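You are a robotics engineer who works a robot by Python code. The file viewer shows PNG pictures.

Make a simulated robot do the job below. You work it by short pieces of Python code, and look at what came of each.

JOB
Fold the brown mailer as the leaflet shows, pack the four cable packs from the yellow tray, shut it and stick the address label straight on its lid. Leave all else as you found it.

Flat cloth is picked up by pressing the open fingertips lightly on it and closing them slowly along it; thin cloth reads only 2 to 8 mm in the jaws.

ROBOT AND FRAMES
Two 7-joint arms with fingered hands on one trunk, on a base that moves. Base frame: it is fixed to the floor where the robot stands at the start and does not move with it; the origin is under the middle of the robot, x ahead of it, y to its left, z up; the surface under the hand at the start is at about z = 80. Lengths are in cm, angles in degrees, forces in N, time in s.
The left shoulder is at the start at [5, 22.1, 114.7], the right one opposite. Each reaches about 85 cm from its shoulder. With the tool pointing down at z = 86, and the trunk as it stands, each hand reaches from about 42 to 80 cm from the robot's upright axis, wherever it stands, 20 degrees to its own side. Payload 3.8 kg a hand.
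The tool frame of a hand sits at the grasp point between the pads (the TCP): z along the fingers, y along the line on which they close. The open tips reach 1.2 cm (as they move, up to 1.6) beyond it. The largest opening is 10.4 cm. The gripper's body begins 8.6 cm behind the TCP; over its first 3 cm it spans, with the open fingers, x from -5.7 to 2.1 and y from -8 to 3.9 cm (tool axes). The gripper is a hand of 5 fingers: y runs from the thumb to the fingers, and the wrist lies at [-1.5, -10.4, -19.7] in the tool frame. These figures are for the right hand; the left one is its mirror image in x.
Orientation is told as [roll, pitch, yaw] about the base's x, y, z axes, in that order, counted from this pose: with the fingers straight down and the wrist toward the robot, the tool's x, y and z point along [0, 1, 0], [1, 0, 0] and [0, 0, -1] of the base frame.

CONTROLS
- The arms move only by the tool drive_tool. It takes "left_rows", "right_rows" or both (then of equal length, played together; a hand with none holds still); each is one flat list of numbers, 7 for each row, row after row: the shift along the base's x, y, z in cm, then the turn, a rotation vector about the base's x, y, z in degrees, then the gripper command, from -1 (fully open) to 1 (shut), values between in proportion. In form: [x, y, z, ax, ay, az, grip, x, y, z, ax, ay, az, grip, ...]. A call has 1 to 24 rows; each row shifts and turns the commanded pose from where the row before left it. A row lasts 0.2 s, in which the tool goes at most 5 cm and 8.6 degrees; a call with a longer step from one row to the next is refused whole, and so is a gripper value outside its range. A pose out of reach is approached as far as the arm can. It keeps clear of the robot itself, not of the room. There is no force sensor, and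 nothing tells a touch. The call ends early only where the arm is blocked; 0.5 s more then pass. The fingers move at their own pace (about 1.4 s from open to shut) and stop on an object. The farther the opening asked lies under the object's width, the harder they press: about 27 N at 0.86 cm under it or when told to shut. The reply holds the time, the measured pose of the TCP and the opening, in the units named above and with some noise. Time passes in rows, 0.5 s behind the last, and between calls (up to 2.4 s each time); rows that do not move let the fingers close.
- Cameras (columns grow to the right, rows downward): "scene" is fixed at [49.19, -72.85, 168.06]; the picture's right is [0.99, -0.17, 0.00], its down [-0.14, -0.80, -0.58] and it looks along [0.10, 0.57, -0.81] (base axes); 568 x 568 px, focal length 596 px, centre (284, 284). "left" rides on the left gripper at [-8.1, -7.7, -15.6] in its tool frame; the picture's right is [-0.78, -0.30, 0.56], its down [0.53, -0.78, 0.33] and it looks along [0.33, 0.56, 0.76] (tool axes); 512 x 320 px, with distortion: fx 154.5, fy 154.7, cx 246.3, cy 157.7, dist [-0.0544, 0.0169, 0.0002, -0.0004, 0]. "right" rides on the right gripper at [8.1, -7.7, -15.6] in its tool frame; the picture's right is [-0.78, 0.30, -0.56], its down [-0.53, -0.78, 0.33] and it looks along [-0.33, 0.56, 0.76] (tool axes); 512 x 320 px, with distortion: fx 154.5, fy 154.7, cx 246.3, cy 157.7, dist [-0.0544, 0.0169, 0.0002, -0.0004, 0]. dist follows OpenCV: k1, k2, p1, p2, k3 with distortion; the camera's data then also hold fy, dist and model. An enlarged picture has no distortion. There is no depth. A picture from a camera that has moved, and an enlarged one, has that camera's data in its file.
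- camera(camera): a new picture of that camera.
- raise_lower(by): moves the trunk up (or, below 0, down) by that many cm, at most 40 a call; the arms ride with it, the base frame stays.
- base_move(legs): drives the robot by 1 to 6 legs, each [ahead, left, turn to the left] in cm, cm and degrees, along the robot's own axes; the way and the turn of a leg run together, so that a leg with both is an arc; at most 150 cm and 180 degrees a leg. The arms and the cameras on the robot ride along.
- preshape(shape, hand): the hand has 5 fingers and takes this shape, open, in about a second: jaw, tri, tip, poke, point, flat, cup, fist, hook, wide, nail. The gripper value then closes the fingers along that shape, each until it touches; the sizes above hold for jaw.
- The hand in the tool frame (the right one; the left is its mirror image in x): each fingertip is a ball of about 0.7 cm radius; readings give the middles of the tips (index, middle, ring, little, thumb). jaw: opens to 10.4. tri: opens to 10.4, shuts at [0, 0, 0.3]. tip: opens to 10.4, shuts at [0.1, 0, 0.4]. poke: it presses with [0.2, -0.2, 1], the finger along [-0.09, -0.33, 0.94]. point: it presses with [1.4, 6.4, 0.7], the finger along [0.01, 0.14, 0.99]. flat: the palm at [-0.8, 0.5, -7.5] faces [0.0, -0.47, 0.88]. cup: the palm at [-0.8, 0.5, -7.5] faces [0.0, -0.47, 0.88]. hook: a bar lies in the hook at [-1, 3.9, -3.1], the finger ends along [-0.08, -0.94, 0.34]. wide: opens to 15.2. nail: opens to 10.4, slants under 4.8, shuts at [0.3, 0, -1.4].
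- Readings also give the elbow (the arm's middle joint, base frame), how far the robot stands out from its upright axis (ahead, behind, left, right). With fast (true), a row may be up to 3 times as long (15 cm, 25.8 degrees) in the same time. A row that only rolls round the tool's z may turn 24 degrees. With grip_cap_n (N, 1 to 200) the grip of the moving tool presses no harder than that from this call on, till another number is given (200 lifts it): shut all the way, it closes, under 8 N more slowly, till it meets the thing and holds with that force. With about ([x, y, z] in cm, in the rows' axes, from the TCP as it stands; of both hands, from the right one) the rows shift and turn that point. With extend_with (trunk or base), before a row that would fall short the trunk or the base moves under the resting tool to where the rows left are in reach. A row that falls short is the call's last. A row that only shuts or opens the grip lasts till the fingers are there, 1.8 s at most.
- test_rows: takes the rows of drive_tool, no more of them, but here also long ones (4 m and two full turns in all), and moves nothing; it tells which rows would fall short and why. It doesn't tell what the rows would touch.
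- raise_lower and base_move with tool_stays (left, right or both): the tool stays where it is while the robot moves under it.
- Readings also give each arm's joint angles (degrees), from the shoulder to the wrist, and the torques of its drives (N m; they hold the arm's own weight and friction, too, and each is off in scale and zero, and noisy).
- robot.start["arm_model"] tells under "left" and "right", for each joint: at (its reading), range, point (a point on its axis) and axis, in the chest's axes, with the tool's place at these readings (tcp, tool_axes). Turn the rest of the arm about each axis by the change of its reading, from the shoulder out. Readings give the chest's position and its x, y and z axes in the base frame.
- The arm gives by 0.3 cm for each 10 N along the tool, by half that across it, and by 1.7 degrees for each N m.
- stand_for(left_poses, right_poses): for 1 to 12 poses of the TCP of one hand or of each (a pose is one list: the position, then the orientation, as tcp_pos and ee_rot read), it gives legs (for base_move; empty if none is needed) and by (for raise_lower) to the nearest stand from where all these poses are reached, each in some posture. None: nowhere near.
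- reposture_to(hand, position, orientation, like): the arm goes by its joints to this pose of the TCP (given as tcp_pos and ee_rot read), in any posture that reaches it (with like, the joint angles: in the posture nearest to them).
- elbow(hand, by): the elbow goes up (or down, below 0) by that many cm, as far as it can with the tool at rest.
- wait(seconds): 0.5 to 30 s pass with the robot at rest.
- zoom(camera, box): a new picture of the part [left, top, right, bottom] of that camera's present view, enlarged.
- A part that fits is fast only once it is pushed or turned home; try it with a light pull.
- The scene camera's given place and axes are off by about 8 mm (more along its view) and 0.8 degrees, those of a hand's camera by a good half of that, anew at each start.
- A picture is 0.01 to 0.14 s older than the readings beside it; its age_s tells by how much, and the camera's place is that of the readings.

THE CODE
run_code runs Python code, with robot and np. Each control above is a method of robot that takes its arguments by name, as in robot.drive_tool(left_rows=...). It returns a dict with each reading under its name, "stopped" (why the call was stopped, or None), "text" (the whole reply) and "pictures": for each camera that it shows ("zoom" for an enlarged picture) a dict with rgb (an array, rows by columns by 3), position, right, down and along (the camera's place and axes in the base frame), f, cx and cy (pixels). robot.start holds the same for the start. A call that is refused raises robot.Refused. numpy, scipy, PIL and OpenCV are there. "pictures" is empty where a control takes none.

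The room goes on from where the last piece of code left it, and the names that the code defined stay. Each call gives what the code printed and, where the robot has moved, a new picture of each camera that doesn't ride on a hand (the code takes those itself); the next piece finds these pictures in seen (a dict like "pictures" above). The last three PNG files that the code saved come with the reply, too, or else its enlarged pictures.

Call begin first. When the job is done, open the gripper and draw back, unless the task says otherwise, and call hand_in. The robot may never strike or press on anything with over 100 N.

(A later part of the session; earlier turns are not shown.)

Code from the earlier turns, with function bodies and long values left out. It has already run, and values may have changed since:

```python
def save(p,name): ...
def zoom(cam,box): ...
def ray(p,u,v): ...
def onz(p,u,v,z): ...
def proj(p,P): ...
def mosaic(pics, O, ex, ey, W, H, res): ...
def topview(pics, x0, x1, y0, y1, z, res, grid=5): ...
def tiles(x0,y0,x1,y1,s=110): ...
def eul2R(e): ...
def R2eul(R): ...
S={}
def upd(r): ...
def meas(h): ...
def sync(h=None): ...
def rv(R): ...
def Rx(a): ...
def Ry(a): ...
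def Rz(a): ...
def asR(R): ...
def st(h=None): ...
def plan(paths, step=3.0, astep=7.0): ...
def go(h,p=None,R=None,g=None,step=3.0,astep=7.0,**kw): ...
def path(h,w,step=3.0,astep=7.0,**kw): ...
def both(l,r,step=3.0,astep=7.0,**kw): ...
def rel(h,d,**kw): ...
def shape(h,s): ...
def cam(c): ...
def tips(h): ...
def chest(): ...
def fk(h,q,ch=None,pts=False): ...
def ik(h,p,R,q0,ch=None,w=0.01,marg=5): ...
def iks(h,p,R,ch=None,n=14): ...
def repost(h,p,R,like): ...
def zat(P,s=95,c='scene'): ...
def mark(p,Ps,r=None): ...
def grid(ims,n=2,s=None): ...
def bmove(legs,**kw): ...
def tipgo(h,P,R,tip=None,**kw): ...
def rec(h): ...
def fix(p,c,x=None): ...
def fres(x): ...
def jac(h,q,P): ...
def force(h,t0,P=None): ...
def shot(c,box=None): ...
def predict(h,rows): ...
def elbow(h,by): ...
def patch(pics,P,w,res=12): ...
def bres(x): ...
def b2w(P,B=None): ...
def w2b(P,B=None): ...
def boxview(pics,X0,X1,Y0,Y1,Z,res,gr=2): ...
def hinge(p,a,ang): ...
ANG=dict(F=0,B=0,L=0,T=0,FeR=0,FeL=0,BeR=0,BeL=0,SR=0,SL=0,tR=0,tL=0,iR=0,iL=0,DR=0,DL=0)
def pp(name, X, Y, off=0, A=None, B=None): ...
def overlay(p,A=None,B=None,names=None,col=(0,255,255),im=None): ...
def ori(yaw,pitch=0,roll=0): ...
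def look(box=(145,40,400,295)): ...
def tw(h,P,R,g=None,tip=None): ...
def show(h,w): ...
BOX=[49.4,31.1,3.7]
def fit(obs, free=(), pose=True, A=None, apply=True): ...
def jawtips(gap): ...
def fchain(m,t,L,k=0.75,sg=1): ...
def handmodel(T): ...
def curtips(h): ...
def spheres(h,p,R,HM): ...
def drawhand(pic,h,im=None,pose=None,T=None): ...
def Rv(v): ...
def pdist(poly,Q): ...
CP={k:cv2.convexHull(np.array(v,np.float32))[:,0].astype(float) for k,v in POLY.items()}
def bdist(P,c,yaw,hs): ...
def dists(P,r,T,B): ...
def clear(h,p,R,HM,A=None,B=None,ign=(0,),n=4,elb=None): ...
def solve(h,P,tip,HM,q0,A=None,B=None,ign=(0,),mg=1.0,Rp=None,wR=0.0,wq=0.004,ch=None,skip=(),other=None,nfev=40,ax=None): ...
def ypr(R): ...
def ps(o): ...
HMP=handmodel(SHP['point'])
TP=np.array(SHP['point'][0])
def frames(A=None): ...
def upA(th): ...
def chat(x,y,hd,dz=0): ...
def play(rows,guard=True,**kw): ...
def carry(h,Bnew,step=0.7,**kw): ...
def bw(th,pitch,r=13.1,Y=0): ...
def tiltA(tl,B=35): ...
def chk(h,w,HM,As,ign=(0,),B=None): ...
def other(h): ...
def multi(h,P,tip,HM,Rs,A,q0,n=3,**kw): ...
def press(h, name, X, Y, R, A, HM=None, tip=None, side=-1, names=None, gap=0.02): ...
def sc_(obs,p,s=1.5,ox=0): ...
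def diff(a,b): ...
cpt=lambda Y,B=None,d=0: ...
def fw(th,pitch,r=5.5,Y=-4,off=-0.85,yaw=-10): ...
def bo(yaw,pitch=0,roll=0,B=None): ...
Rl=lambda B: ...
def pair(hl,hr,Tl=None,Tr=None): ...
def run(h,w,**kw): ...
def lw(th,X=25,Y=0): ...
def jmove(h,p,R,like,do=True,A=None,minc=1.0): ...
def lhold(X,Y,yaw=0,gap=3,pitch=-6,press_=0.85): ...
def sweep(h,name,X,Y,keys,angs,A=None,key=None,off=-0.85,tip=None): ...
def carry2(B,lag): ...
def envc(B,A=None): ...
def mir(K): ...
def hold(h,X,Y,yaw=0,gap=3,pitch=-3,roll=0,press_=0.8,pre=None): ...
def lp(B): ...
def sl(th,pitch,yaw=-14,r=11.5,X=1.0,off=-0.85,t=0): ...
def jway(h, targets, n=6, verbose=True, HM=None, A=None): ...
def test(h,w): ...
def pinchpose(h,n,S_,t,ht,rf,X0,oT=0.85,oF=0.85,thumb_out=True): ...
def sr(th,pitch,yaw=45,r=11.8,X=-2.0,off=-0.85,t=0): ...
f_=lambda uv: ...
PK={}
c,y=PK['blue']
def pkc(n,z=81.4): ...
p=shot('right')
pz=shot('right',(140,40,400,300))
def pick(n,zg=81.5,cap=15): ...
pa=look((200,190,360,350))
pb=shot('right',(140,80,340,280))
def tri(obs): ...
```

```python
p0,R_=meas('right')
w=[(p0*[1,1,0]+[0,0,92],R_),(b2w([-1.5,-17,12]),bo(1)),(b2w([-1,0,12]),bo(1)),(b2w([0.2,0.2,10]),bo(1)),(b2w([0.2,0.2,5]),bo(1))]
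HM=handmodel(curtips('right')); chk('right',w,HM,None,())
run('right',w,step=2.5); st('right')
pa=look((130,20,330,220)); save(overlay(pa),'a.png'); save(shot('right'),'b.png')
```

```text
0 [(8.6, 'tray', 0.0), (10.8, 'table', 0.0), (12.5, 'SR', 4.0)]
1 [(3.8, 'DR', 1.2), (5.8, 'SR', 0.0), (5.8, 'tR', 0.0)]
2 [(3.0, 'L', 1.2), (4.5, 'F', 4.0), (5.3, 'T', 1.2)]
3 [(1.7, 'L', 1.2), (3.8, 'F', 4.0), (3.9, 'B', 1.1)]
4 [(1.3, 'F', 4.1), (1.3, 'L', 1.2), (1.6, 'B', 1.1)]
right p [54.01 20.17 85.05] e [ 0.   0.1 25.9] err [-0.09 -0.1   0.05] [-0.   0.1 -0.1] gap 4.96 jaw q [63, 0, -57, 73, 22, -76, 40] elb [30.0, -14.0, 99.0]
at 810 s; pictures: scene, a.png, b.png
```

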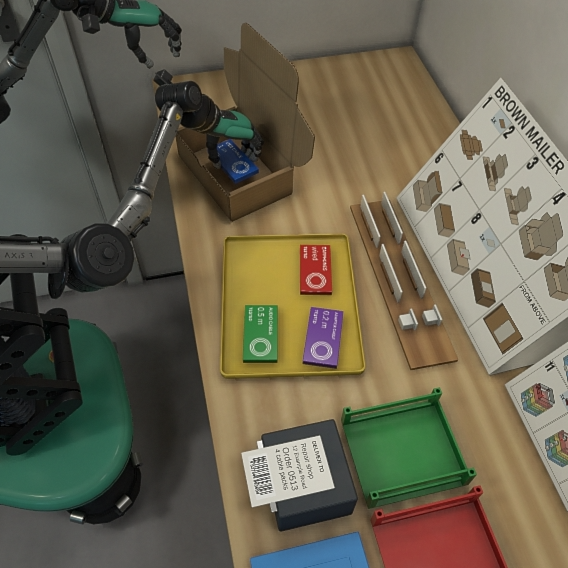

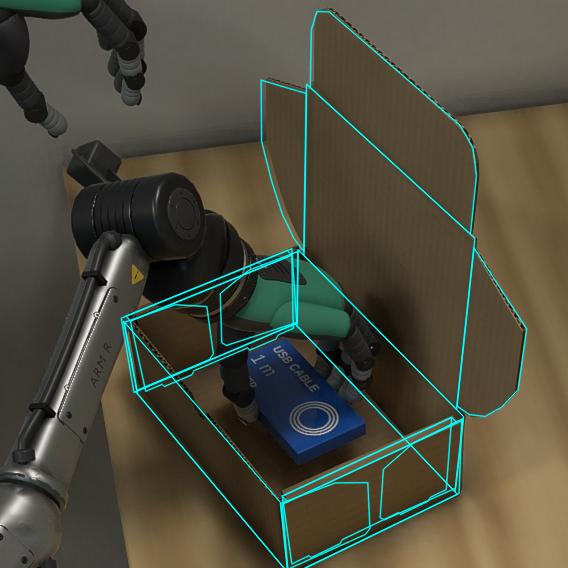

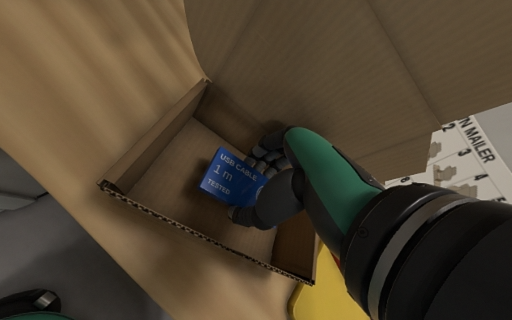

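```python
def put(k,zg=1.55):
    H=b2w([0.35,0.2,0]); z=zg+1.1*k
    go('right',H+[0,0,z+1.2],bo(1),step=1.0); t0=np.array(S['right_joint torques'])
    go('right',H+[0,0,z],step=0.4); st('right'); print('F',force('right',t0,meas('right')[0]).round(1))
    go('right',g=1-7.2/5.2); st('right')
    path('right',[(H+[0,0,z+2],bo(1)),(b2w([0,0.2,10]),bo(1)),(b2w([-1.5,0,13]),bo(1))],step=2)
def over(n):
    c,y=PK[n]
    w=[(b2w([-2,-17,13]),bo(-5),1-8/5.2),(c*[1,1,0]+[0,0,92],ori(y)),(c*[1,1,0]+[0,0,85],ori(y))]
    chk('right',w,handmodel(jawtips(8)),None,()); run('right',w); st('right')
put(0); over('red')
save(look((130,20,330,220)),'a.png'); save(look((220,190,380,350)),'b.png'); save(mark(shot('right',(140,80,340,280)),pkc('red')+pkc('green')+pkc('purple'),0.2),'c.png')
```

```text
right p [54.21 20.44 81.58] e [ 0.1  0.  26. ] err [-0.02  0.11  0.03] [0.1 0.  0. ] gap 4.96 jaw q [61, 0, -58, 69, 20, -71, 40] elb [29.0, -14.0, 98.0]
F [-0.  -0.3 -0.4]
right p [54.23 20.45 81.55] e [ 0.1  0.  26. ] err [-0.    0.12  0.  ] [0.1 0.  0. ] gap 7.27 jaw q [61, 0, -58, 69, 20, -71, 40] elb [29.0, -14.0, 98.0]
0 [(4.0, 'DR', 0.1), (6.8, 'SR', 4.0), (6.8, 'tR', 4.0)]
1 [(7.1, 'rack', 0.0), (8.7, 'tray', 1.0), (10.9, 'table', 1.0)]
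2 [(1.7, 'tray', 1.0), (3.9, 'rack', 1.1), (3.9, 'table', 1.0)]
right p [66.46 -7.85 84.94] e [ -0.3  -0.1 -10.1] err [ 0.15  0.01 -0.06] [-0.3 -0.  -0.1] gap 8.04 jaw q [59, 24, -42, 76, 19, -81, 50] elb [30.0, -27.0, 98.0]
at 819 s; pictures: scene, a.png, b.png, c.png
```

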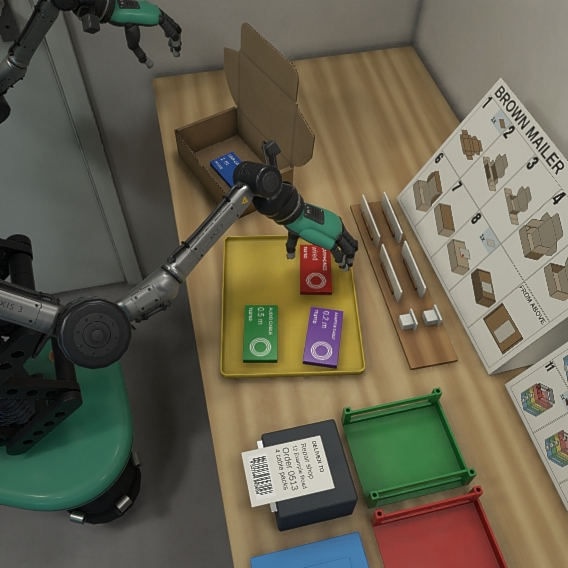

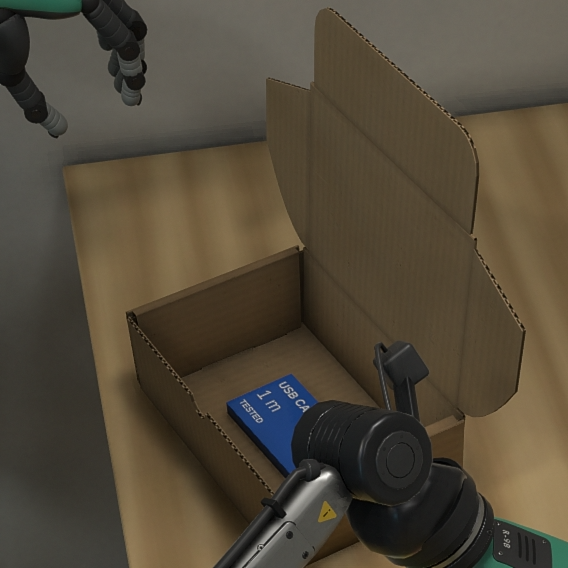

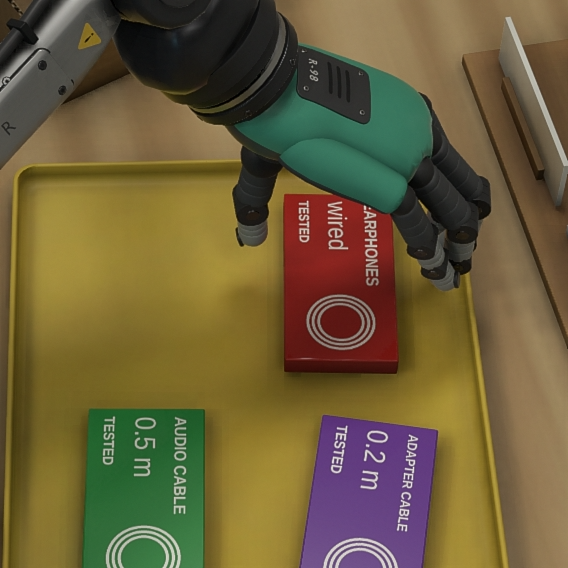

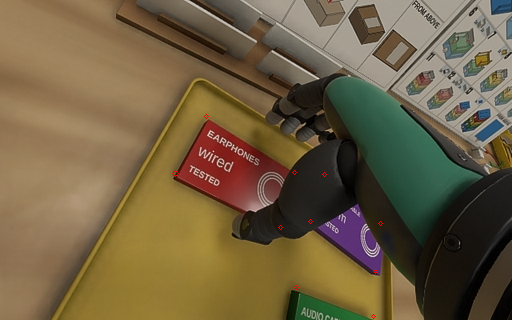

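```python
go('right',g=1-7.1/5.2)
def pick(n,zg=81.5,cap=15,dx=-0.25):
    c,y=PK[n]; H=c*[1,1,0]+Rz(y)@np.array([dx,0.3,0])
    go('right',H+[0,0,83.3],ori(y),step=1.5); t0=np.array(S['right_joint torques'])
    go('right',H+[0,0,zg],step=0.5); st('right'); F=force('right',t0,meas('right')[0]); print('F',F.round(1),tips('right')[[0,1,2,4]].round(2).tolist())
    assert np.linalg.norm(F)<5
    go('right',g=1-4.5/5.2,grip_cap_n=cap); st('right'); print(tips('right')[[0,1,2,4]].round(2).tolist())
    go('right',H+[0,0,zg+4],step=1.0); st('right')
pick('red')
save(look((220,190,380,350)),'b.png'); save(shot('right',(140,80,340,280)),'c.png')
```

```text
right p [66.23 -7.41 81.49] e [ -0.3  -0.2 -10.1] err [ 0.11  0.11 -0.01] [-0.3 -0.1 -0.1] gap 7.26 jaw q [56, 24, -43, 74, 17, -77, 52] elb [29.0, -27.0, 98.0]
F [ 0.9 -0.3  2.1] [[70.56, -7.51, 81.09], [70.27, -9.3, 81.1], [69.97, -10.94, 81.4], [61.94, -6.69, 81.2]]
right p [66.18 -7.37 81.52] e [ -0.2  -0.1 -10. ] err [0.06 0.15 0.02] [-0.2 -0.1  0. ] gap 5.38 jaw q [56, 24, -43, 74, 17, -77, 52] elb [29.0, -27.0, 97.0]
[[69.33, -7.34, 81.17], [69.11, -9.01, 81.14], [68.8, -10.66, 81.53], [62.59, -6.77, 81.23]]
right p [66.29 -7.61 85.33] e [ -0.3  -0.1 -10.1] err [ 0.17 -0.09 -0.17] [-0.3 -0.  -0.1] gap 4.97 jaw q [59, 25, -43, 77, 19, -81, 50] elb [30.0, -27.0, 99.0]
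at 824 s; pictures: scene, b.png, c.png
```

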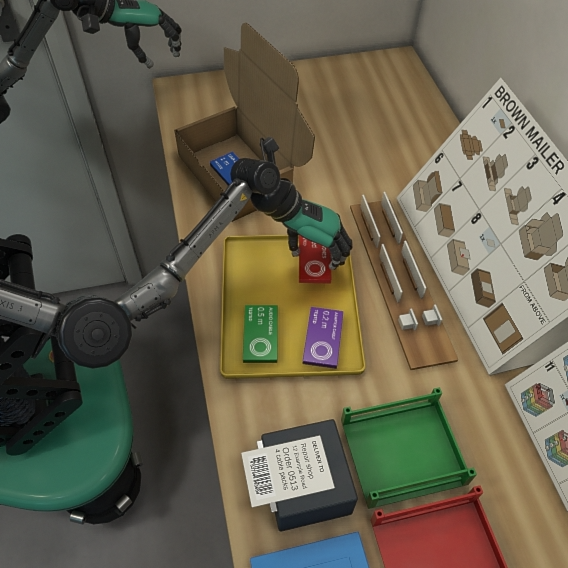

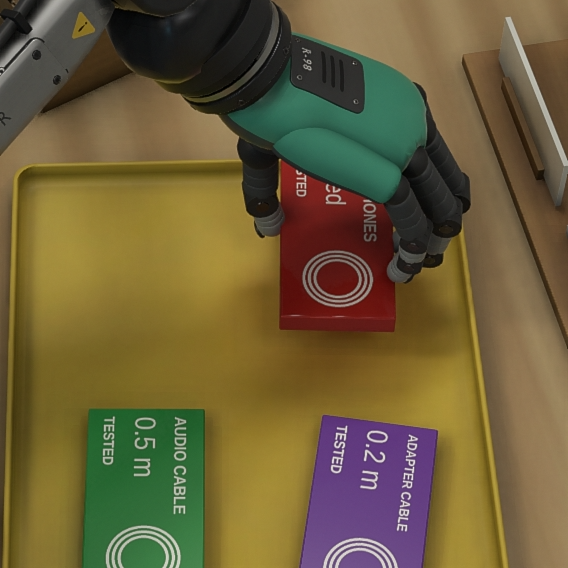

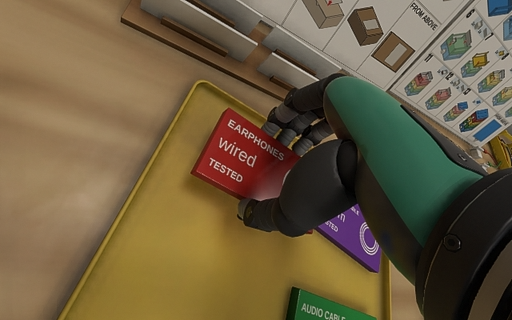

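```python
def bring(k):
    p0,R_=meas('right')
    w=[(p0*[1,1,0]+[0,0,92],R_),(b2w([-2,-19,12]),bo(-5)),(b2w([-1.5,-12,12]),bo(1)),(b2w([-1,0,12]),bo(1)),(b2w([0.2,0.2,10]),bo(1)),(b2w([0.3,0.2,4+1.1*k]),bo(1))]
    HM=handmodel(curtips('right')); chk('right',w[1:4],HM,None,())
    run('right',w,step=2.5); st('right'); assert 4.6<S['right_finger_gap']<5.6
bring(1); put(1); over('green')
save(look((130,20,330,220)),'a.png'); save(look((200,240,360,400)),'b.png'); save(mark(shot('right',(140,80,340,280)),pkc('green')+pkc('purple'),0.2),'c.png')
```

```text
0 [(5.0, 'DR', 0.2), (7.7, 'SR', 4.0), (7.7, 'tR', 4.0)]
1 [(3.5, 'DR', 1.2), (3.6, 'SR', 0.0), (3.6, 'iR', 0.0)]
2 [(3.0, 'L', 1.2), (4.3, 'F', 4.0), (5.2, 'T', 1.2)]
right p [54.25 20.39 85.21] e [ 0.   0.1 25.9] err [0.06 0.08 0.11] [-0.   0.1 -0.1] gap 4.96 jaw q [63, 0, -56, 72, 22, -75, 39] elb [30.0, -14.0, 99.0]
right p [54.25 20.38 82.68] e [ 0.   0.1 25.9] err [0.02 0.05 0.03] [-0.   0.1 -0.1] gap 4.94 jaw q [62, 0, -58, 70, 21, -72, 40] elb [30.0, -14.0, 99.0]
F [-0.3  0.2  0.5]
right p [54.29 20.36 82.65] e [ 0.   0.2 25.9] err [ 0.06  0.03 -0.  ] [-0.1  0.2 -0.1] gap 7.32 jaw q [62, 0, -58, 70, 21, -72, 40] elb [30.0, -14.0, 99.0]
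0 [(4.0, 'DR', 0.1), (6.8, 'SR', 4.0), (6.8, 'tR', 4.0)]
1 [(8.7, 'tray', 1.0), (10.9, 'table', 1.0), (16.4, 'disp', 3.0)]
2 [(1.7, 'tray', 1.0), (3.9, 'table', 1.0), (14.4, 'disp', 3.1)]
right p [ 54.19 -20.04  85.04] e [-0.2  0.3 -9. ] err [-0.08  0.07  0.04] [-0.2  0.3  0.1] gap 8.18 jaw q [32, 53, -27, 114, 30, -82, 54] elb [20.0, -42.0, 98.0]
at 838 s; pictures: scene, a.png, b.png, c.png
```

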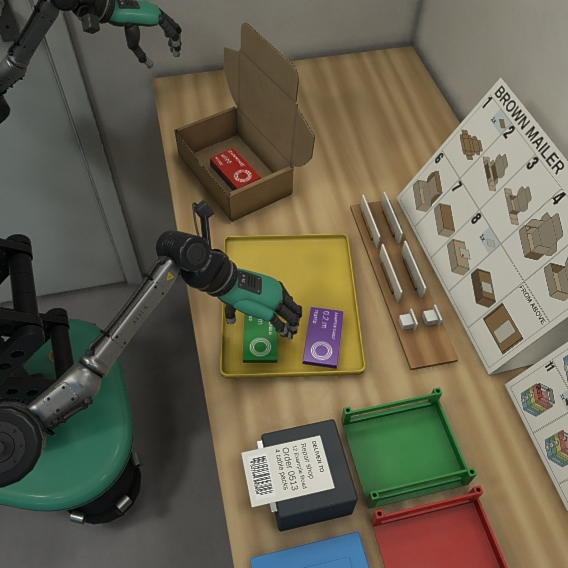

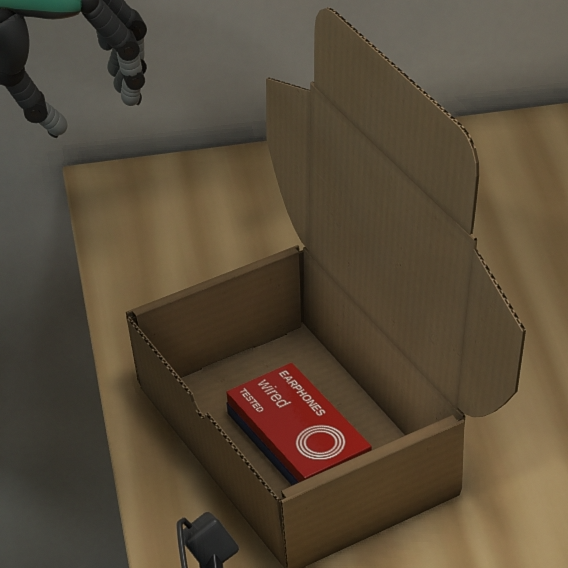

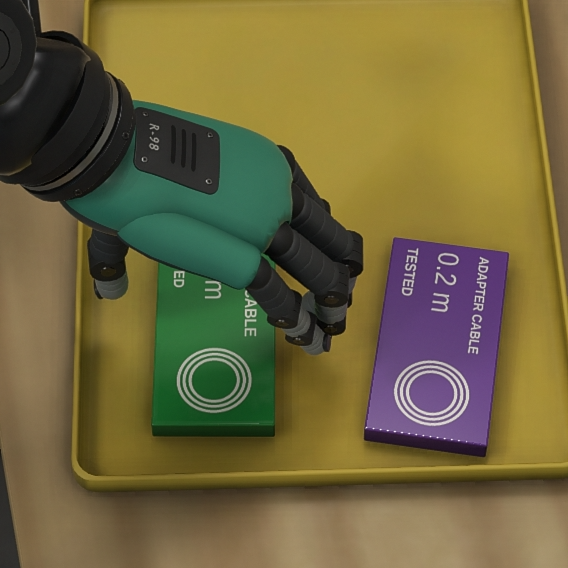

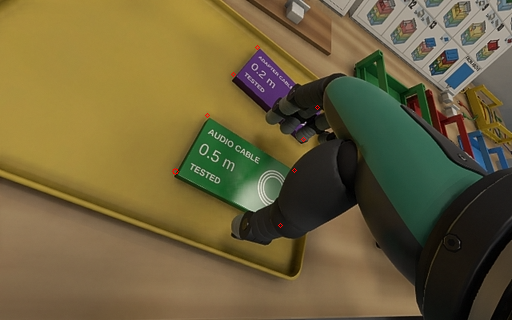

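```python
go('right',g=1-7.3/5.2)
pick('green',dx=0.0)
save(look((200,240,360,400)),'b.png')
bring(2); put(2); over('purple')
save(look((130,20,330,220)),'a.png'); save(look((240,240,400,400)),'c.png')
```

```text
right p [ 54.34 -19.84  81.58] e [-0.1  0.2 -9. ] err [ 0.02 -0.02  0.08] [-0.1  0.2  0.1] gap 7.44 jaw q [29, 52, -29, 112, 26, -78, 55] elb [19.0, -41.0, 98.0]
F [1.  1.2 1.6] [[58.74, -20.0, 81.2], [58.44, -21.63, 81.18], [58.39, -23.32, 81.49], [49.97, -19.19, 81.34]]
right p [ 54.34 -19.89  81.56] e [-0.2  0.2 -9. ] err [ 0.02 -0.07  0.06] [-0.2  0.2  0.1] gap 5.1 jaw q [29, 52, -29, 112, 26, -78, 55] elb [19.0, -41.0, 98.0]
[[57.7, -19.84, 81.08], [57.38, -21.48, 81.14], [57.18, -23.19, 81.54], [50.97, -19.32, 81.23]]
right p [ 54.19 -19.86  85.43] e [-0.2  0.3 -9. ] err [-0.13 -0.04 -0.07] [-0.2  0.3  0.1] gap 5.09 jaw q [32, 53, -26, 114, 30, -83, 53] elb [20.0, -41.0, 98.0]
0 [(5.1, 'DR', 0.2), (7.7, 'SR', 0.0), (7.7, 'tR', 0.0)]
1 [(3.4, 'DR', 1.2), (3.4, 'SR', 0.0), (3.4, 'tR', 0.0)]
2 [(2.9, 'L', 1.2), (4.5, 'F', 4.0), (5.2, 'T', 1.2)]
right p [54.2  20.48 86.08] e [ 0.   0.4 25.9] err [ 0.01  0.17 -0.12] [-0.2  0.4 -0.1] gap 4.97 jaw q [65, 0, -57, 72, 23, -77, 40] elb [30.0, -14.0, 99.0]
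right p [54.36 20.38 84.  ] e [ 0.1  0.2 25.8] err [0.13 0.05 0.25] [ 0.   0.2 -0.2] gap 4.97 jaw q [63, 0, -58, 70, 21, -74, 40] elb [30.0, -14.0, 99.0]
F [1.2 0.7 3.7]
right p [54.25 20.32 83.7 ] e [ 0.1  0.3 25.9] err [ 0.02 -0.01 -0.05] [-0.   0.3 -0.1] gap 7.35 jaw q [63, 0, -58, 70, 22, -74, 40] elb [30.0, -14.0, 99.0]
0 [(4.0, 'DR', 0.1), (6.8, 'SR', 4.0), (6.8, 'tR', 4.0)]
1 [(8.6, 'rack', 0.0), (8.7, 'tray', 1.0), (10.9, 'table', 1.0)]
2 [(1.7, 'tray', 1.0), (3.9, 'table', 1.0), (6.1, 'rack', 0.1)]
right p [ 64.71 -22.46  85.06] e [ -0.2   0.2 -17.9] err [-0.12  0.01  0.06] [-0.1  0.3  0.1] gap 8.15 jaw q [49, 42, -32, 87, 25, -80, 49] elb [26.0, -36.0, 99.0]
at 858 s; pictures: scene, b.png, a.png, c.png
```

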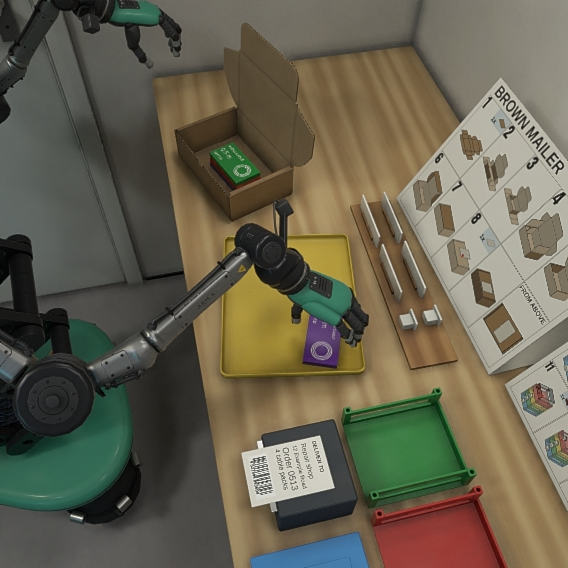

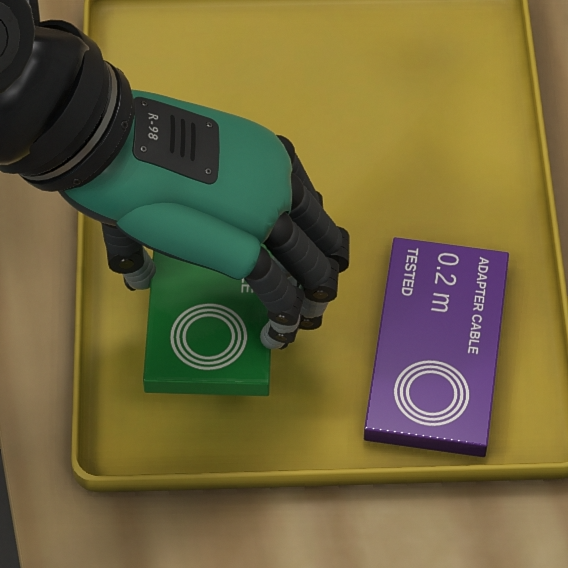

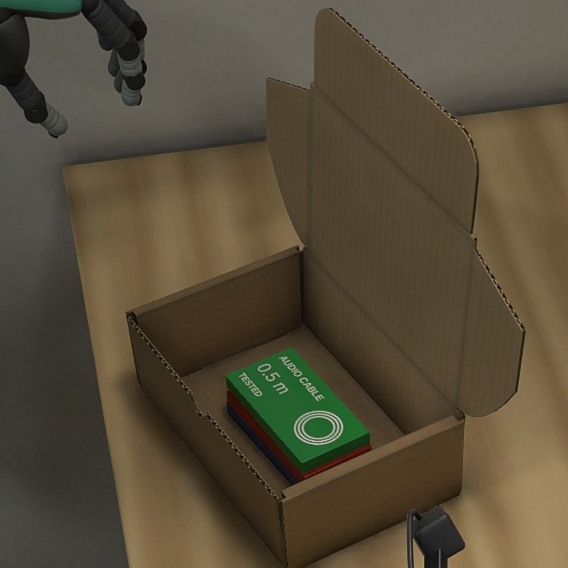

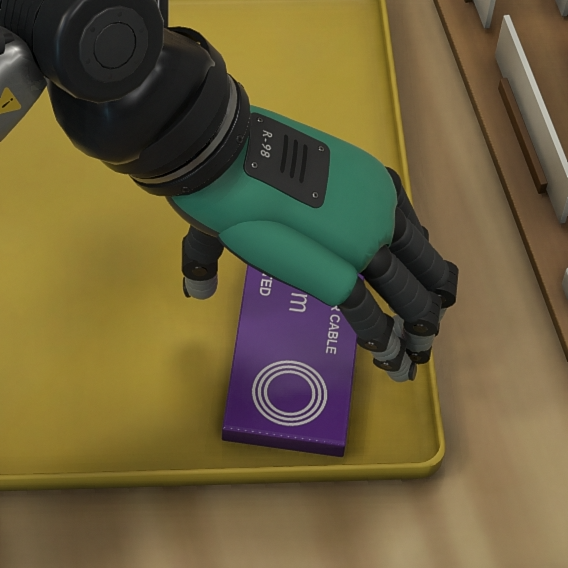

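```python
go('right',g=1-7.0/5.2)
pick('purple',dx=-0.15)
save(look((240,240,400,400)),'b.png')
bring(3.3); put(3.3)
run('right',[(b2w([-4,-20,16]),bo(-5,-5),1-6/5.2)])
pa=look((130,20,330,220)); save(overlay(pa),'a.png')
```

```text
right p [ 64.73 -22.06  81.53] e [ -0.2   0.2 -17.9] err [-0.05  0.08  0.03] [-0.1  0.3  0.1] gap 7.15 jaw q [47, 40, -34, 84, 23, -76, 50] elb [25.0, -35.0, 98.0]
F [-0.3 -0.7  0.5] [[68.98, -22.76, 81.19], [68.42, -24.35, 81.12], [67.93, -26.08, 81.49], [60.73, -20.79, 81.21]]
right p [ 64.77 -22.04  81.53] e [ -0.1   0.1 -17.9] err [-0.01  0.1   0.03] [-0.1  0.1  0.1] gap 5.12 jaw q [47, 40, -34, 84, 23, -76, 50] elb [25.0, -35.0, 98.0]
[[68.11, -22.41, 81.13], [67.56, -24.08, 81.11], [67.1, -25.82, 81.52], [61.57, -20.94, 81.3]]
right p [ 64.71 -21.91  85.44] e [ -0.1   0.2 -17.9] err [-0.07  0.23 -0.06] [-0.   0.2  0.1] gap 5.14 jaw q [49, 41, -32, 87, 24, -81, 49] elb [26.0, -36.0, 99.0]
0 [(5.0, 'DR', 0.2), (7.7, 'SR', 0.0), (7.7, 'tR', 0.0)]
1 [(3.4, 'DR', 1.2), (3.5, 'SR', 0.0), (3.5, 'iR', 0.0)]
2 [(2.9, 'L', 1.2), (4.6, 'F', 4.0), (5.2, 'T', 1.2)]
right p [54.12 20.38 87.57] e [-0.2  0.3 26. ] err [-0.07  0.07 -0.06] [-0.3  0.2  0. ] gap 4.98 jaw q [65, -1, -55, 73, 23, -79, 39] elb [31.0, -14.0, 100.0]
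right p [54.31 20.42 85.16] e [-0.2  0.2 26. ] err [ 0.08  0.09 -0.02] [-0.3  0.1  0. ] gap 5.01 jaw q [63, -1, -56, 71, 21, -76, 39] elb [30.0, -14.0, 99.0]
F [-0.1  0.  -0.1]
right p [54.31 20.42 85.17] e [-0.2  0.2 26. ] err [ 0.08  0.09 -0.01] [-0.3  0.1  0. ] gap 7.25 jaw q [63, -1, -56, 71, 21, -76, 39] elb [30.0, -14.0, 99.0]
at 875 s; pictures: scene, b.png, a.png
```

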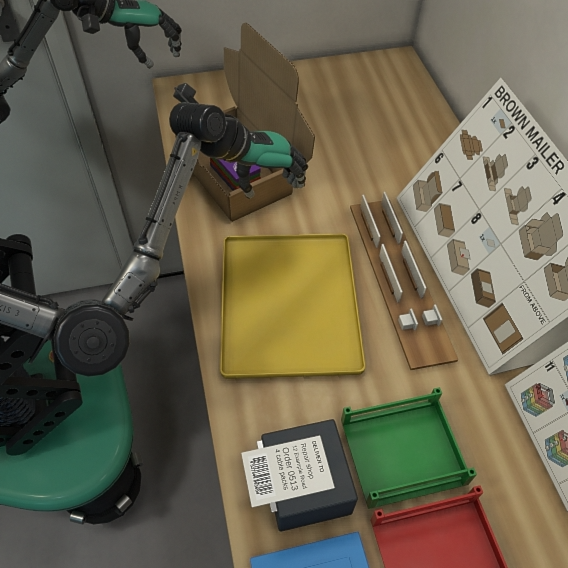

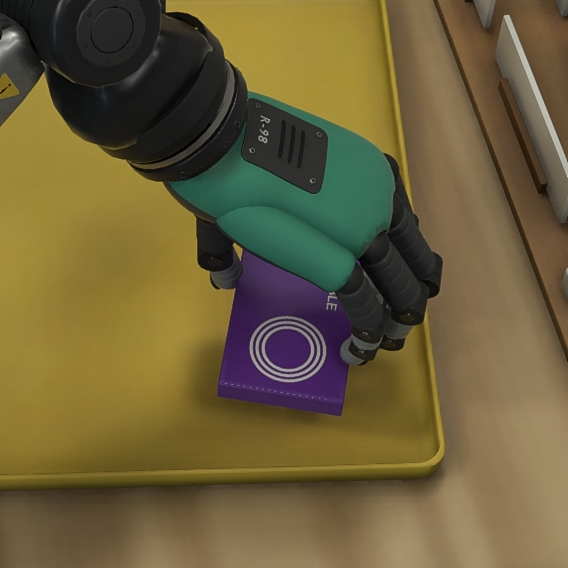

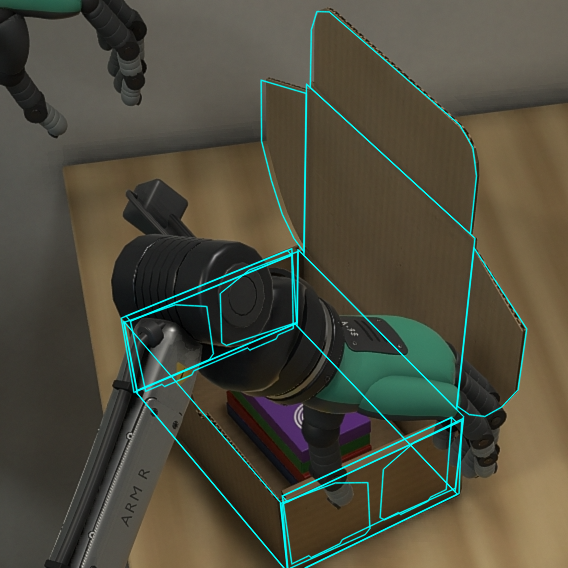

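```python
BOX[:]=[54.15,20.15,24.8]
q0=np.array(S['right_joint angles'],float)
for th in [0,130]:
    A_={'DR':th}; P_=pp('DR',20.3,-14.7,-0.85,A_); print('th',th,w2b(P_).round(1))
    Rs=[bo(y,p_,r) for y,p_,r in ([(90,-30,0),(60,-40,30),(70,-50,-40),(45,-20,0),(90,0,0)] if th==0 else [(0,-40,0),(30,-30,0),(45,-50,30),(20,-60,60),(60,-30,0)])]
    multi('right',P_,TP,HMP,Rs,A_,q0,n=4)
```

```text
th 0 [  8.9 -14.7  13.2]
c0.13 e0.03 ypr [118, -14, -78] q [70, 31, -70, 56, -9, 35, 2] elb [32, -29, 103] [(0.1, 'DR', 0.1), (1.7, 'tray', 7.0), (3.9, 'table', 7.0)]
c0.15 e0.03 ypr [30, 21, 61] q [75, 5, -10, 29, 64, -84, 12] elb [34, -18, 106] [(0.2, 'DR', 0.1), (5.4, 'L', 0.1), (7.8, 'SR', 0.1)]
c0.15 e0.03 ypr [108, -8, -78] q [43, 9, -11, 73, 79, -43, -138] elb [25, -22, 92] [(0.1, 'DR', 0.1), (3.4, 'tray', 7.0), (3.7, 'L', 0.1)]
c0.18 e0.03 ypr [123, -15, -78] q [57, 2, 5, 44, 86, -66, -158] elb [30, -18, 97] [(0.1, 'DR', 0.1), (1.7, 'tray', 7.0), (3.9, 'table', 7.0)]
th 130 [ 4.1 -7.9 13.5]
c0.00 e0.00 ypr [25, -40, 0] q [38, 21, -48, 104, -17, -48, 53] elb [23, -26, 91] [(0.8, 'DR', 0.1), (3.7, 'iR', 1.1), (3.7, 'tR', 1.1)]
c0.00 e0.00 ypr [55, -30, 0] q [47, 28, -40, 93, 55, -39, -9] elb [27, -30, 95] [(1.0, 'DR', 0.1), (4.1, 'L', 0.1), (4.9, 'SR', 4.1)]
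c0.00 e0.00 ypr [85, -30, 0] q [59, 7, -14, 54, 77, -74, -69] elb [30, -19, 98] [(1.0, 'DR', 0.1), (3.7, 'L', 0.1), (5.1, 'SR', 4.1)]
c0.00 e0.00 ypr [65, -48, 29] q [61, -1, 7, 30, 84, -80, -79] elb [31, -16, 99] [(1.4, 'DR', 0.1), (3.0, 'SR', 4.1), (3.0, 'tR', 4.1)]
at 875 s; pictures: none, as the robot has not moved
```

```python
def mx(h,v): v=np.array(v,float).copy(); v[0]*=(-1 if h=='left' else 1); return v
def flap1(h,ths,yaw=0,pitch=0,roll=50,gap=5.5,r=4.4,X=21.3,Lf=lambda t:0,yawf=None):
    s=-1 if h=='right' else 1; n='DR' if h=='right' else 'DL'; w=[];As=[]; T_=jawtips(gap); HM=handmodel(T_)
    for th in ths:
        y=yaw if yawf is None else yawf(th)
        R=bo(-s*y,pitch,-s*roll); A_={n:th,'L':ANG['L']+Lf(th)}
        fm=HM[HM[:,4]<4]
        for off in np.arange(3.5,0.7,-0.05):
            p=pp(n,X,s*(10.15+r),-off,A_)-R@mx(h,T_[0]); Q=w2b(spheres(h,p,R,fm)); M=frames(A_)[n]
            d=pdist(CP[n],(Q-M[:3,3])@M[:3,:3])-fm[:,3]
            if d.min()<0.02: break
        w.append((p,R,1-gap/5.2)); As.append(A_)
        print(th,w2b(p).round(1),'off',round(off,2),fm[d.argmin(),4],clear(h,p,R,HM,A_,None,(0,1,2),3))
    return w,As
def flap2(h,ths,yaw=15,pitch=0,roll=55,r=4.8,X=21.8,cl=0.5):
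    s=-1 if h=='right' else 1; n='DR' if h=='right' else 'DL'; w=[];As=[]
    for th in ths:
        R=bo(-s*yaw,pitch,-s*roll); A_={n:th}; P_=pp(n,X,s*(10.15+r),-0.85,A_); M=frames(A_)['L']
        for gap in np.arange(9,1,-0.05):
            T_=jawtips(gap); p=P_-R@mx(h,T_[4]); Q=w2b(np.array([p+R@mx(h,T_[i]) for i in range(3)])); z=((Q-M[:3,3])@M[:3,:3])[:,2]
            if (-z).min()<0.7+cl: break
        HM=handmodel(T_); w.append((p,R,1-gap/5.2)); As.append(A_)
        print(th,w2b(p).round(1),'gap',round(gap,2),'fingY',Q[:,1].round(1),clear(h,p,R,HM,A_,None,(4,),3))
    return w,As
for h in ['right','left']:
    w1,A1=flap1(h,[0,20,40,60,80,95]); w2,A2=flap2(h,[55,75,90,105,120,132])
    print(test(h,w1+w2)[:200]); show(h,w1+w2)
```

```text
0 [  5.6 -15.2  14. ] off 0.85 0.0 [(0.7, 'DR', 0.1), (4.9, 'L', 0.1), (6.6, 'SR', 4.0)]
20 [  4.  -15.2  14.1] off 0.85 0.0 [(1.1, 'DR', 0.1), (4.7, 'L', 0.1), (6.7, 'SR', 4.0)]
40 [  2.5 -14.7  14.2] off 0.85 0.0 [(1.3, 'DR', 0.1), (4.4, 'L', 0.1), (6.6, 'SR', 4.0)]
60 [  1.3 -13.7  14.3] off 0.85 0.0 [(1.4, 'DR', 0.1), (4.0, 'L', 0.1), (6.3, 'SR', 4.0)]
80 [  0.5 -12.4  14.3] off 0.85 0.0 [(1.3, 'DR', 0.1), (3.5, 'L', 0.1), (6.1, 'SR', 4.0)]
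95 [  0.3 -11.3  14.3] off 0.85 0.0 [(1.1, 'DR', 0.1), (3.1, 'L', 0.1), (5.4, 'SR', 3.0)]
55 [  7.3 -13.1  15.1] gap 3.6 fingY [-11.9 -12.8 -14. ] [(0.6, 'DR', 4.1), (1.3, 'L', 0.0), (5.2, 'T', 0.1)]
75 [  6.9 -11.6  15.2] gap 4.6 fingY [-10.2 -11.1 -12.3] [(0.5, 'DR', 0.0), (0.5, 'L', 0.0), (4.3, 'T', 0.1)]
90 [  6.7 -10.3  15.2] gap 5.0 fingY [ -8.9  -9.8 -11. ] [(0.5, 'L', 0.0), (0.9, 'DR', 1.0), (3.6, 'T', 0.2)]
105 [ 6.6 -9.1 15.2] gap 5.05 fingY [-7.6 -8.5 -9.7] [(0.5, 'L', 0.0), (1.4, 'DR', 2.0), (2.8, 'T', 0.2)]
120 [ 6.8 -7.9 15.2] gap 4.75 fingY [-6.5 -7.4 -8.6] [(0.5, 'L', 0.0), (1.8, 'DR', 0.2), (2.3, 'T', 0.2)]
132 [ 7.  -7.  15.2] gap 4.3 fingY [-5.7 -6.6 -7.8] [(0.5, 'L', 0.0), (1.8, 'DR', 0.2), (2.1, 'T', 0.2)]
right hand would fall short: row 8, 9, 10, 11, 12, 13 (row 8: the arm is stretched; short by 1.7 cm and 4.0 degrees; the last pose is in reach with the trunk moved by -15.0 cm; with extend_with the ro
1 0.0 elb [ 30. -25.  98.] wr [ 56.  -9. 112.] [ 59.  20. -29.  81.  49. -74.  24.]
3 0.01 elb [ 32. -20. 100.] wr [ 63. -10. 105.] [ 63.   9. -18.  52.  67. -67.   8.]
5 0.0 elb [ 30. -22.  97.] wr [ 60. -11. 106.] [ 56.  12. -18.  66.  66. -69.  14.]
7 0.0 elb [ 29. -22.  95.] wr [ 57. -10. 106.] [ 52.  13. -19.  75.  64. -69.  20.]
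9 0.01 elb [ 32. -19. 100.] wr [ 63.  -9. 106.] [ 64.   7. -17.  51.  71. -72.   4.]
11 1.07 elb [ 35. -15. 110.] wr [ 66.  -8. 105.] [ 84.  -1. -14.  11.  75. -71. -18.]
13 0.63 elb [ 34. -13. 110.] wr [ 66.  -5. 105.] [ 84.  -3. -14.  11.  75. -70. -17.]
15 0.65 elb [ 34. -13. 110.] wr [ 65.  -3. 105.] [ 84.  -5. -15.  11.  75. -69. -16.]
0 [ 5.6 15.2 14. ] off 0.85 0.0 [(0.7, 'DL', 0.1), (4.9, 'L', 0.1), (5.6, 'wall', 6.0)]
20 [ 4.  15.2 14.1] off 0.85 0.0 [(1.1, 'DL', 0.1), (4.7, 'L', 0.1), (6.1, 'wall', 6.0)]
40 [ 2.5 14.7 14.2] off 0.85 0.0 [(1.3, 'DL', 0.1), (4.4, 'L', 0.1), (6.6, 'SL', 4.0)]
60 [ 1.3 13.7 14.3] off 0.85 0.0 [(1.4, 'DL', 0.1), (4.0, 'L', 0.1), (6.3, 'SL', 4.0)]
80 [ 0.5 12.4 14.3] off 0.85 0.0 [(1.3, 'DL', 0.1), (3.5, 'L', 0.1), (6.1, 'SL', 4.0)]
95 [ 0.3 11.3 14.3] off 0.85 0.0 [(1.1, 'DL', 0.1), (3.1, 'L', 0.1), (5.4, 'SL', 3.0)]
55 [ 7.3 13.1 15.1] gap 3.6 fingY [11.9 12.8 14. ] [(0.6, 'DL', 4.1), (1.3, 'L', 0.0), (2.2, 'wall', 6.0)]
75 [ 6.9 11.6 15.2] gap 4.6 fingY [10.2 11.1 12.3] [(0.5, 'DL', 0.0), (0.5, 'L', 0.0), (3.8, 'wall', 6.0)]
90 [ 6.7 10.3 15.2] gap 5.0 fingY [ 8.9  9.8 11. ] [(0.5, 'L', 0.0), (0.9, 'DL', 1.0), (3.6, 'T', 0.2)]
105 [ 6.6  9.1 15.2] gap 5.05 fingY [7.6 8.5 9.7] [(0.5, 'L', 0.0), (1.4, 'DL', 2.0), (2.8, 'T', 0.2)]
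120 [ 6.8  7.9 15.2] gap 4.75 fingY [6.5 7.4 8.6] [(0.5, 'L', 0.0), (1.8, 'DL', 0.2), (2.3, 'T', 0.2)]
132 [ 7.   7.  15.2] gap 4.3 fingY [5.7 6.6 7.8] [(0.5, 'L', 0.0), (1.8, 'DL', 0.2), (2.1, 'T', 0.2)]
every row is in reach
left fingertips at the last pose, as now bent (base frame): [[60.6, 29.4, 95.3], [60.4, 30.3, 93.9], [60.2, 31.6, 92.7], [60.1, 33.4, 92.3], [54.9, 28.8, 94.9]]
1 0.0 elb [ 8. 36. 90.] wr [ 32.  42. 111.] [ 27.  22.  12. 113.  37. -85.  20.]
3 0.0 elb [11. 33. 90.] wr [ 37.  46. 105.] [ 33.  13.  17.  96.  47. -79.  24.]
5 0.0 elb [ 9. 32. 89.] wr [ 34.  45. 106.] [ 28.  12.  17. 104.  46. -81.  26.]
7 0.0 elb [ 8. 30. 88.] wr [ 33.  42. 106.] [ 26.  10.  15. 109.  44. -81.  29.]
9 0.0 elb [12. 32. 90.] wr [ 38.  46. 106.] [ 35.  12.  16.  95.  51. -82.  21.]
11 0.0 elb [16. 33. 93.] wr [ 42.  49. 105.] [ 45.  13.  15.  78.  57. -84.  11.]
13 0.0 elb [16. 32. 93.] wr [ 43.  46. 105.] [ 45.  11.  13.  80.  55. -82.  13.]
15 0.0 elb [17. 32. 93.] wr [ 44.  44. 105.] [ 45.  10.  11.  79.  54. -81.  14.]
at 875 s; pictures: scene
```

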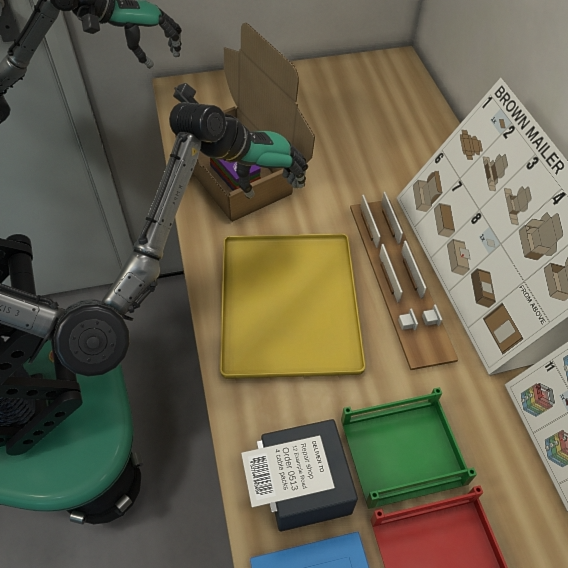

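```python
bmove([[3,0,0]]); st()
def holdstack(h,Y,yaw,gap=2.0,pitch=-3,z=5.7,pre=None):
    R=bo(yaw,pitch); H=b2w([0,Y,0]); HM=handmodel(jawtips(gap)); w=(pre or [])+[(b2w([-1.5,Y,13]),R,1-gap/5.2),(H+[0,0,7.2],R)]
    chk(h,w,HM,None,()); run(h,w,step=2.5); t0=np.array(S[h+'_joint torques'])
    go(h,H+[0,0,z],step=0.3); st(h); print(w2b(tips(h))[[0,1,4]].round(2).tolist(),force(h,t0,meas(h)[0]).round(1)); return t0
tL=holdstack('left',2.3,-10,pre=[(b2w([-4,10,16]),bo(-10,-5),1-2/5.2)])
w1,A1=flap1('right',[0,20,40,60,80,95],pitch=-5); w2,A2=flap2('right',[55,75,90,105,120,132],yaw=8,pitch=-10,roll=52)
print(test('right',w1+w2)[:200]); show('right',w1+w2)
print([pair(meas('left'),x[:2],None,jawtips(5.5)) for x in w1+w2])
save(overlay(look((130,20,330,220))),'a.png')
```

```text
base [0.09, 0.6, 10.3] out [67.8, 34.3, 44.5, 41.7]
left p [45.33 39.37 97.15] e [ -0.2 -14.8  12.2] err [0. 0. 0.] [0. 0. 0.] gap 4.14 jaw q [21, 31, 8, 128, 27, -88, 15] elb [6.0, 39.0, 90.0]
right p [61.94  0.63 95.95] e [ 0.1 -4.6 20.1] err [0. 0. 0.] [0. 0. 0.] gap 6.13 jaw q [60, 28, -40, 99, 33, -86, 32] elb [33.0, -28.0, 100.0]
0 [(7.4, 'DL', 1.2), (7.4, 'L', 1.2), (7.4, 'iL', 4.0)]
1 [(4.5, 'L', 1.2), (5.7, 'T', 2.2), (5.9, 'F', 4.0)]
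2 [(2.6, 'L', 1.2), (2.8, 'F', 4.1), (3.5, 'B', 2.1)]
left p [53.12 22.24 86.38] e [-0.3 -3.4 14.8] err [-0.07  0.    0.68] [-0.2 -0.5 -0. ] gap 2.11 jaw q [35, 16, -28, 108, 5, -90, 34] elb [15.0, 33.0, 90.0]
[[1.57, 1.46, 6.11], [1.86, 3.12, 6.07], [-1.73, 2.57, 6.01]] [-2.5 -0.4 10.2]
0 [  5.6 -15.2  13.7] off 0.85 0.0 [(0.5, 'DR', 0.1), (4.9, 'L', 0.1), (6.1, 'SR', 4.0)]
20 [  4.  -15.2  13.8] off 0.85 0.0 [(0.9, 'DR', 0.1), (4.7, 'L', 0.1), (6.2, 'SR', 4.0)]
40 [  2.6 -14.7  13.9] off 0.85 0.0 [(1.2, 'DR', 0.1), (4.4, 'L', 0.1), (6.1, 'SR', 4.0)]
60 [  1.4 -13.7  14. ] off 0.85 0.0 [(1.3, 'DR', 0.1), (4.0, 'L', 0.1), (5.7, 'SR', 4.0)]
80 [  0.6 -12.4  14. ] off 0.85 0.0 [(1.2, 'DR', 0.1), (3.5, 'L', 0.1), (5.5, 'SR', 4.0)]
95 [  0.3 -11.3  14. ] off 0.85 0.0 [(1.1, 'DR', 0.1), (3.1, 'L', 1.1), (5.4, 'SR', 3.0)]
55 [  7.3 -13.5  15.6] gap 3.6 fingY [-12.5 -13.4 -14.7] [(0.3, 'DR', 4.1), (1.8, 'L', 0.0), (4.7, 'T', 0.1)]
75 [  6.9 -12.   15.8] gap 4.65 fingY [-10.9 -11.9 -13.2] [(0.7, 'DR', 0.0), (0.7, 'L', 0.0), (3.6, 'T', 0.1)]
90 [  6.7 -10.7  15.8] gap 5.05 fingY [ -9.7 -10.6 -11.9] [(0.5, 'L', 0.0), (0.6, 'DR', 0.0), (2.8, 'T', 0.1)]
105 [ 6.6 -9.5 15.8] gap 5.1 fingY [ -8.4  -9.4 -10.6] [(0.5, 'L', 0.0), (1.1, 'DR', 1.0), (2.0, 'T', 0.2)]
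120 [ 6.8 -8.2 15.8] gap 4.8 fingY [-7.2 -8.2 -9.4] [(0.5, 'L', 0.0), (0.9, 'DR', 0.2), (1.3, 'T', 0.2)]
132 [ 7.  -7.4 15.7] gap 4.35 fingY [-6.3 -7.3 -8.6] [(0.5, 'L', 0.0), (0.7, 'DR', 0.2), (1.0, 'T', 0.2)]
every row is in reach
right fingertips at the last pose, as now bent (base frame): [[66.1, 19.0, 96.7], [66.8, 18.3, 95.3], [67.7, 17.3, 94.4], [68.9, 15.8, 93.9], [60.1, 14.7, 94.9]]
1 0.0 elb [ 32. -26.  97.] wr [ 57.  -9. 111.] [ 55.  22. -29.  86.  49. -72.  25.]
3 0.0 elb [ 32. -22.  96.] wr [ 62. -11. 104.] [ 54.  12. -18.  67.  68. -64.  10.]
5 0.0 elb [ 30. -24.  94.] wr [ 59. -12. 104.] [ 48.  15. -18.  78.  67. -65.  15.]
7 0.0 elb [ 29. -24.  93.] wr [ 56. -10. 105.] [ 44.  16. -19.  86.  64. -65.  20.]
9 0.0 elb [ 31. -22.  95.] wr [ 60.  -9. 105.] [ 51.  12. -18.  73.  70. -65.   9.]
11 0.0 elb [ 34. -19.  98.] wr [ 64.  -8. 105.] [ 60.   7. -17.  57.  74. -66.  -2.]
13 0.0 elb [ 33. -18.  98.] wr [ 63.  -6. 105.] [ 58.   6. -18.  60.  72. -64.   1.]
15 0.0 elb [ 33. -17.  98.] wr [ 62.  -4. 105.] [ 58.   4. -20.  60.  71. -63.   2.]
[(np.float64(13.8), np.float64(5.0), np.float64(4.0)), (np.float64(13.9), np.float64(5.0), np.float64(4.0)), (np.float64(12.9), np.float64(7.0), np.float64(4.1)), (np.float64(11.6), np.float64(7.0), np.float64(4.1)), (np.float64(10.3), np.float64(7.0), np.float64(4.1)), (np.float64(9.4), np.float64(7.0), np.float64(4.1)), (np.float64(12.6), np.float64(5.0), np.float64(4.0)), (np.float64(11.1), np.float64(5.0), np.float64(4.0)), (np.float64(9.8), np.float64(5.0), np.float64(4.0)), (np.float64(8.6), np.float64(5.0), np.float64(4.0)), (np.float64(7.4), np.float64(5.0), np.float64(4.0)), (np.float64(6.6), np.float64(5.0), np.float64(4.0))]
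at 881 s; pictures: scene, a.png
```

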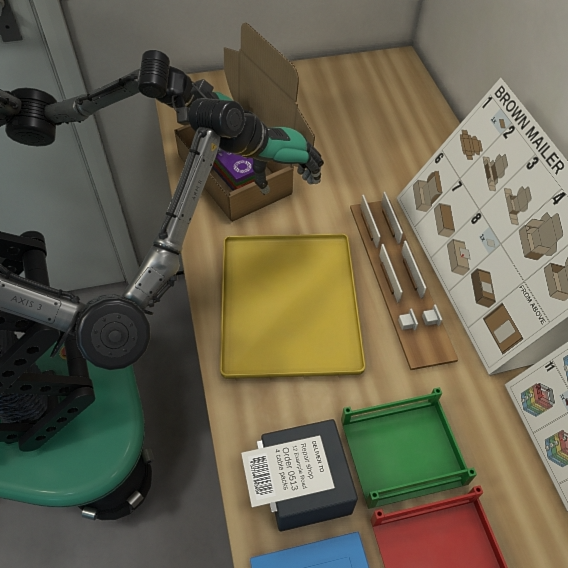

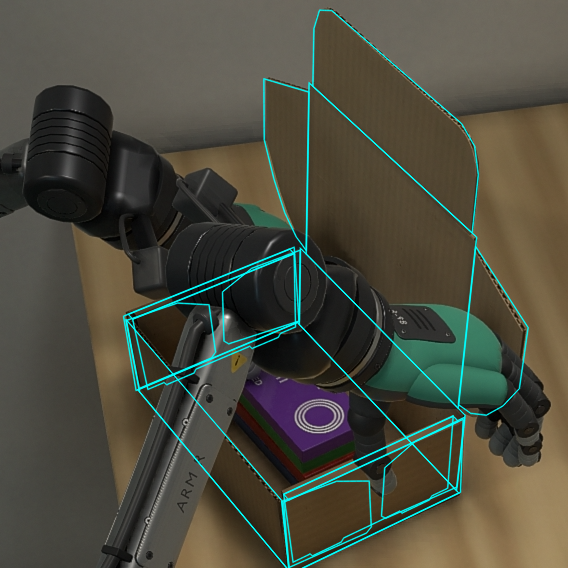

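```python
Lf=lambda t:np.interp(t,[0,20,50,80,95],[0,5,8,3,0])
w1,A1=flap1('right',[0,20,40,60,80,97],pitch=-5,Lf=Lf)
p0,R_,g=w1[0]; D=Rz(BOX[2])
pre=[(p0+D@[-3,-8,3],bo(0,-5,25),g),(p0+D@[0.8,-7,3],R_,g),(p0+D@[0.8,0,0],R_,g)]
chk('right',pre,handmodel(jawtips(5.5)),None,()); run('right',pre,step=2)
save(overlay(look((170,40,350,220))),'a.png')
path('right',w1[:4],step=0.8); st('right')
pa=look((170,40,350,220)); save(overlay(pa,A1[3],names=['L','T','DR','DL','F','SR']),'b.png'); save(shot('right'),'c.png')
```

```text
0 [  5.6 -15.2  13.7] off 0.85 0.0 [(0.5, 'DR', 0.1), (4.9, 'L', 0.1), (6.1, 'SR', 4.0)]
20 [  3.4 -15.2  13.7] off 0.85 0.0 [(1.1, 'DR', 0.1), (4.7, 'L', 0.1), (6.2, 'SR', 4.0)]
40 [  1.7 -14.7  13.6] off 0.85 0.0 [(1.3, 'DR', 0.1), (4.4, 'L', 0.1), (5.8, 'SR', 4.0)]
60 [  0.6 -13.7  13.6] off 0.85 0.0 [(1.4, 'DR', 0.1), (3.9, 'L', 0.1), (5.4, 'SR', 4.0)]
80 [  0.2 -12.4  13.8] off 0.85 0.0 [(1.3, 'DR', 0.1), (3.5, 'L', 0.1), (5.3, 'SR', 4.0)]
97 [  0.3 -11.1  14. ] off 0.85 0.0 [(1.0, 'DR', 0.1), (3.0, 'L', 1.1), (5.3, 'SR', 3.0)]
0 [(5.8, 'DR', 0.0), (10.5, 'rack', 2.0), (11.7, 'L', 0.0)]
1 [(4.6, 'DR', 0.0), (8.2, 'rack', 3.0), (10.7, 'L', 0.0)]
2 [(0.8, 'DR', 0.0), (3.9, 'L', 0.0), (6.1, 'SR', 4.0)]
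right p [60.47  7.63 93.63] e [49.9 -5.  24.3] err [ 0.02 -0.3   0.03] [-0.1 -0.  -0.5] gap 5.63 jaw q [44, 18, -19, 85, 66, -64, 19] elb [29.0, -25.0, 93.0]
at 887 s; pictures: scene, a.png, b.png, c.png
```

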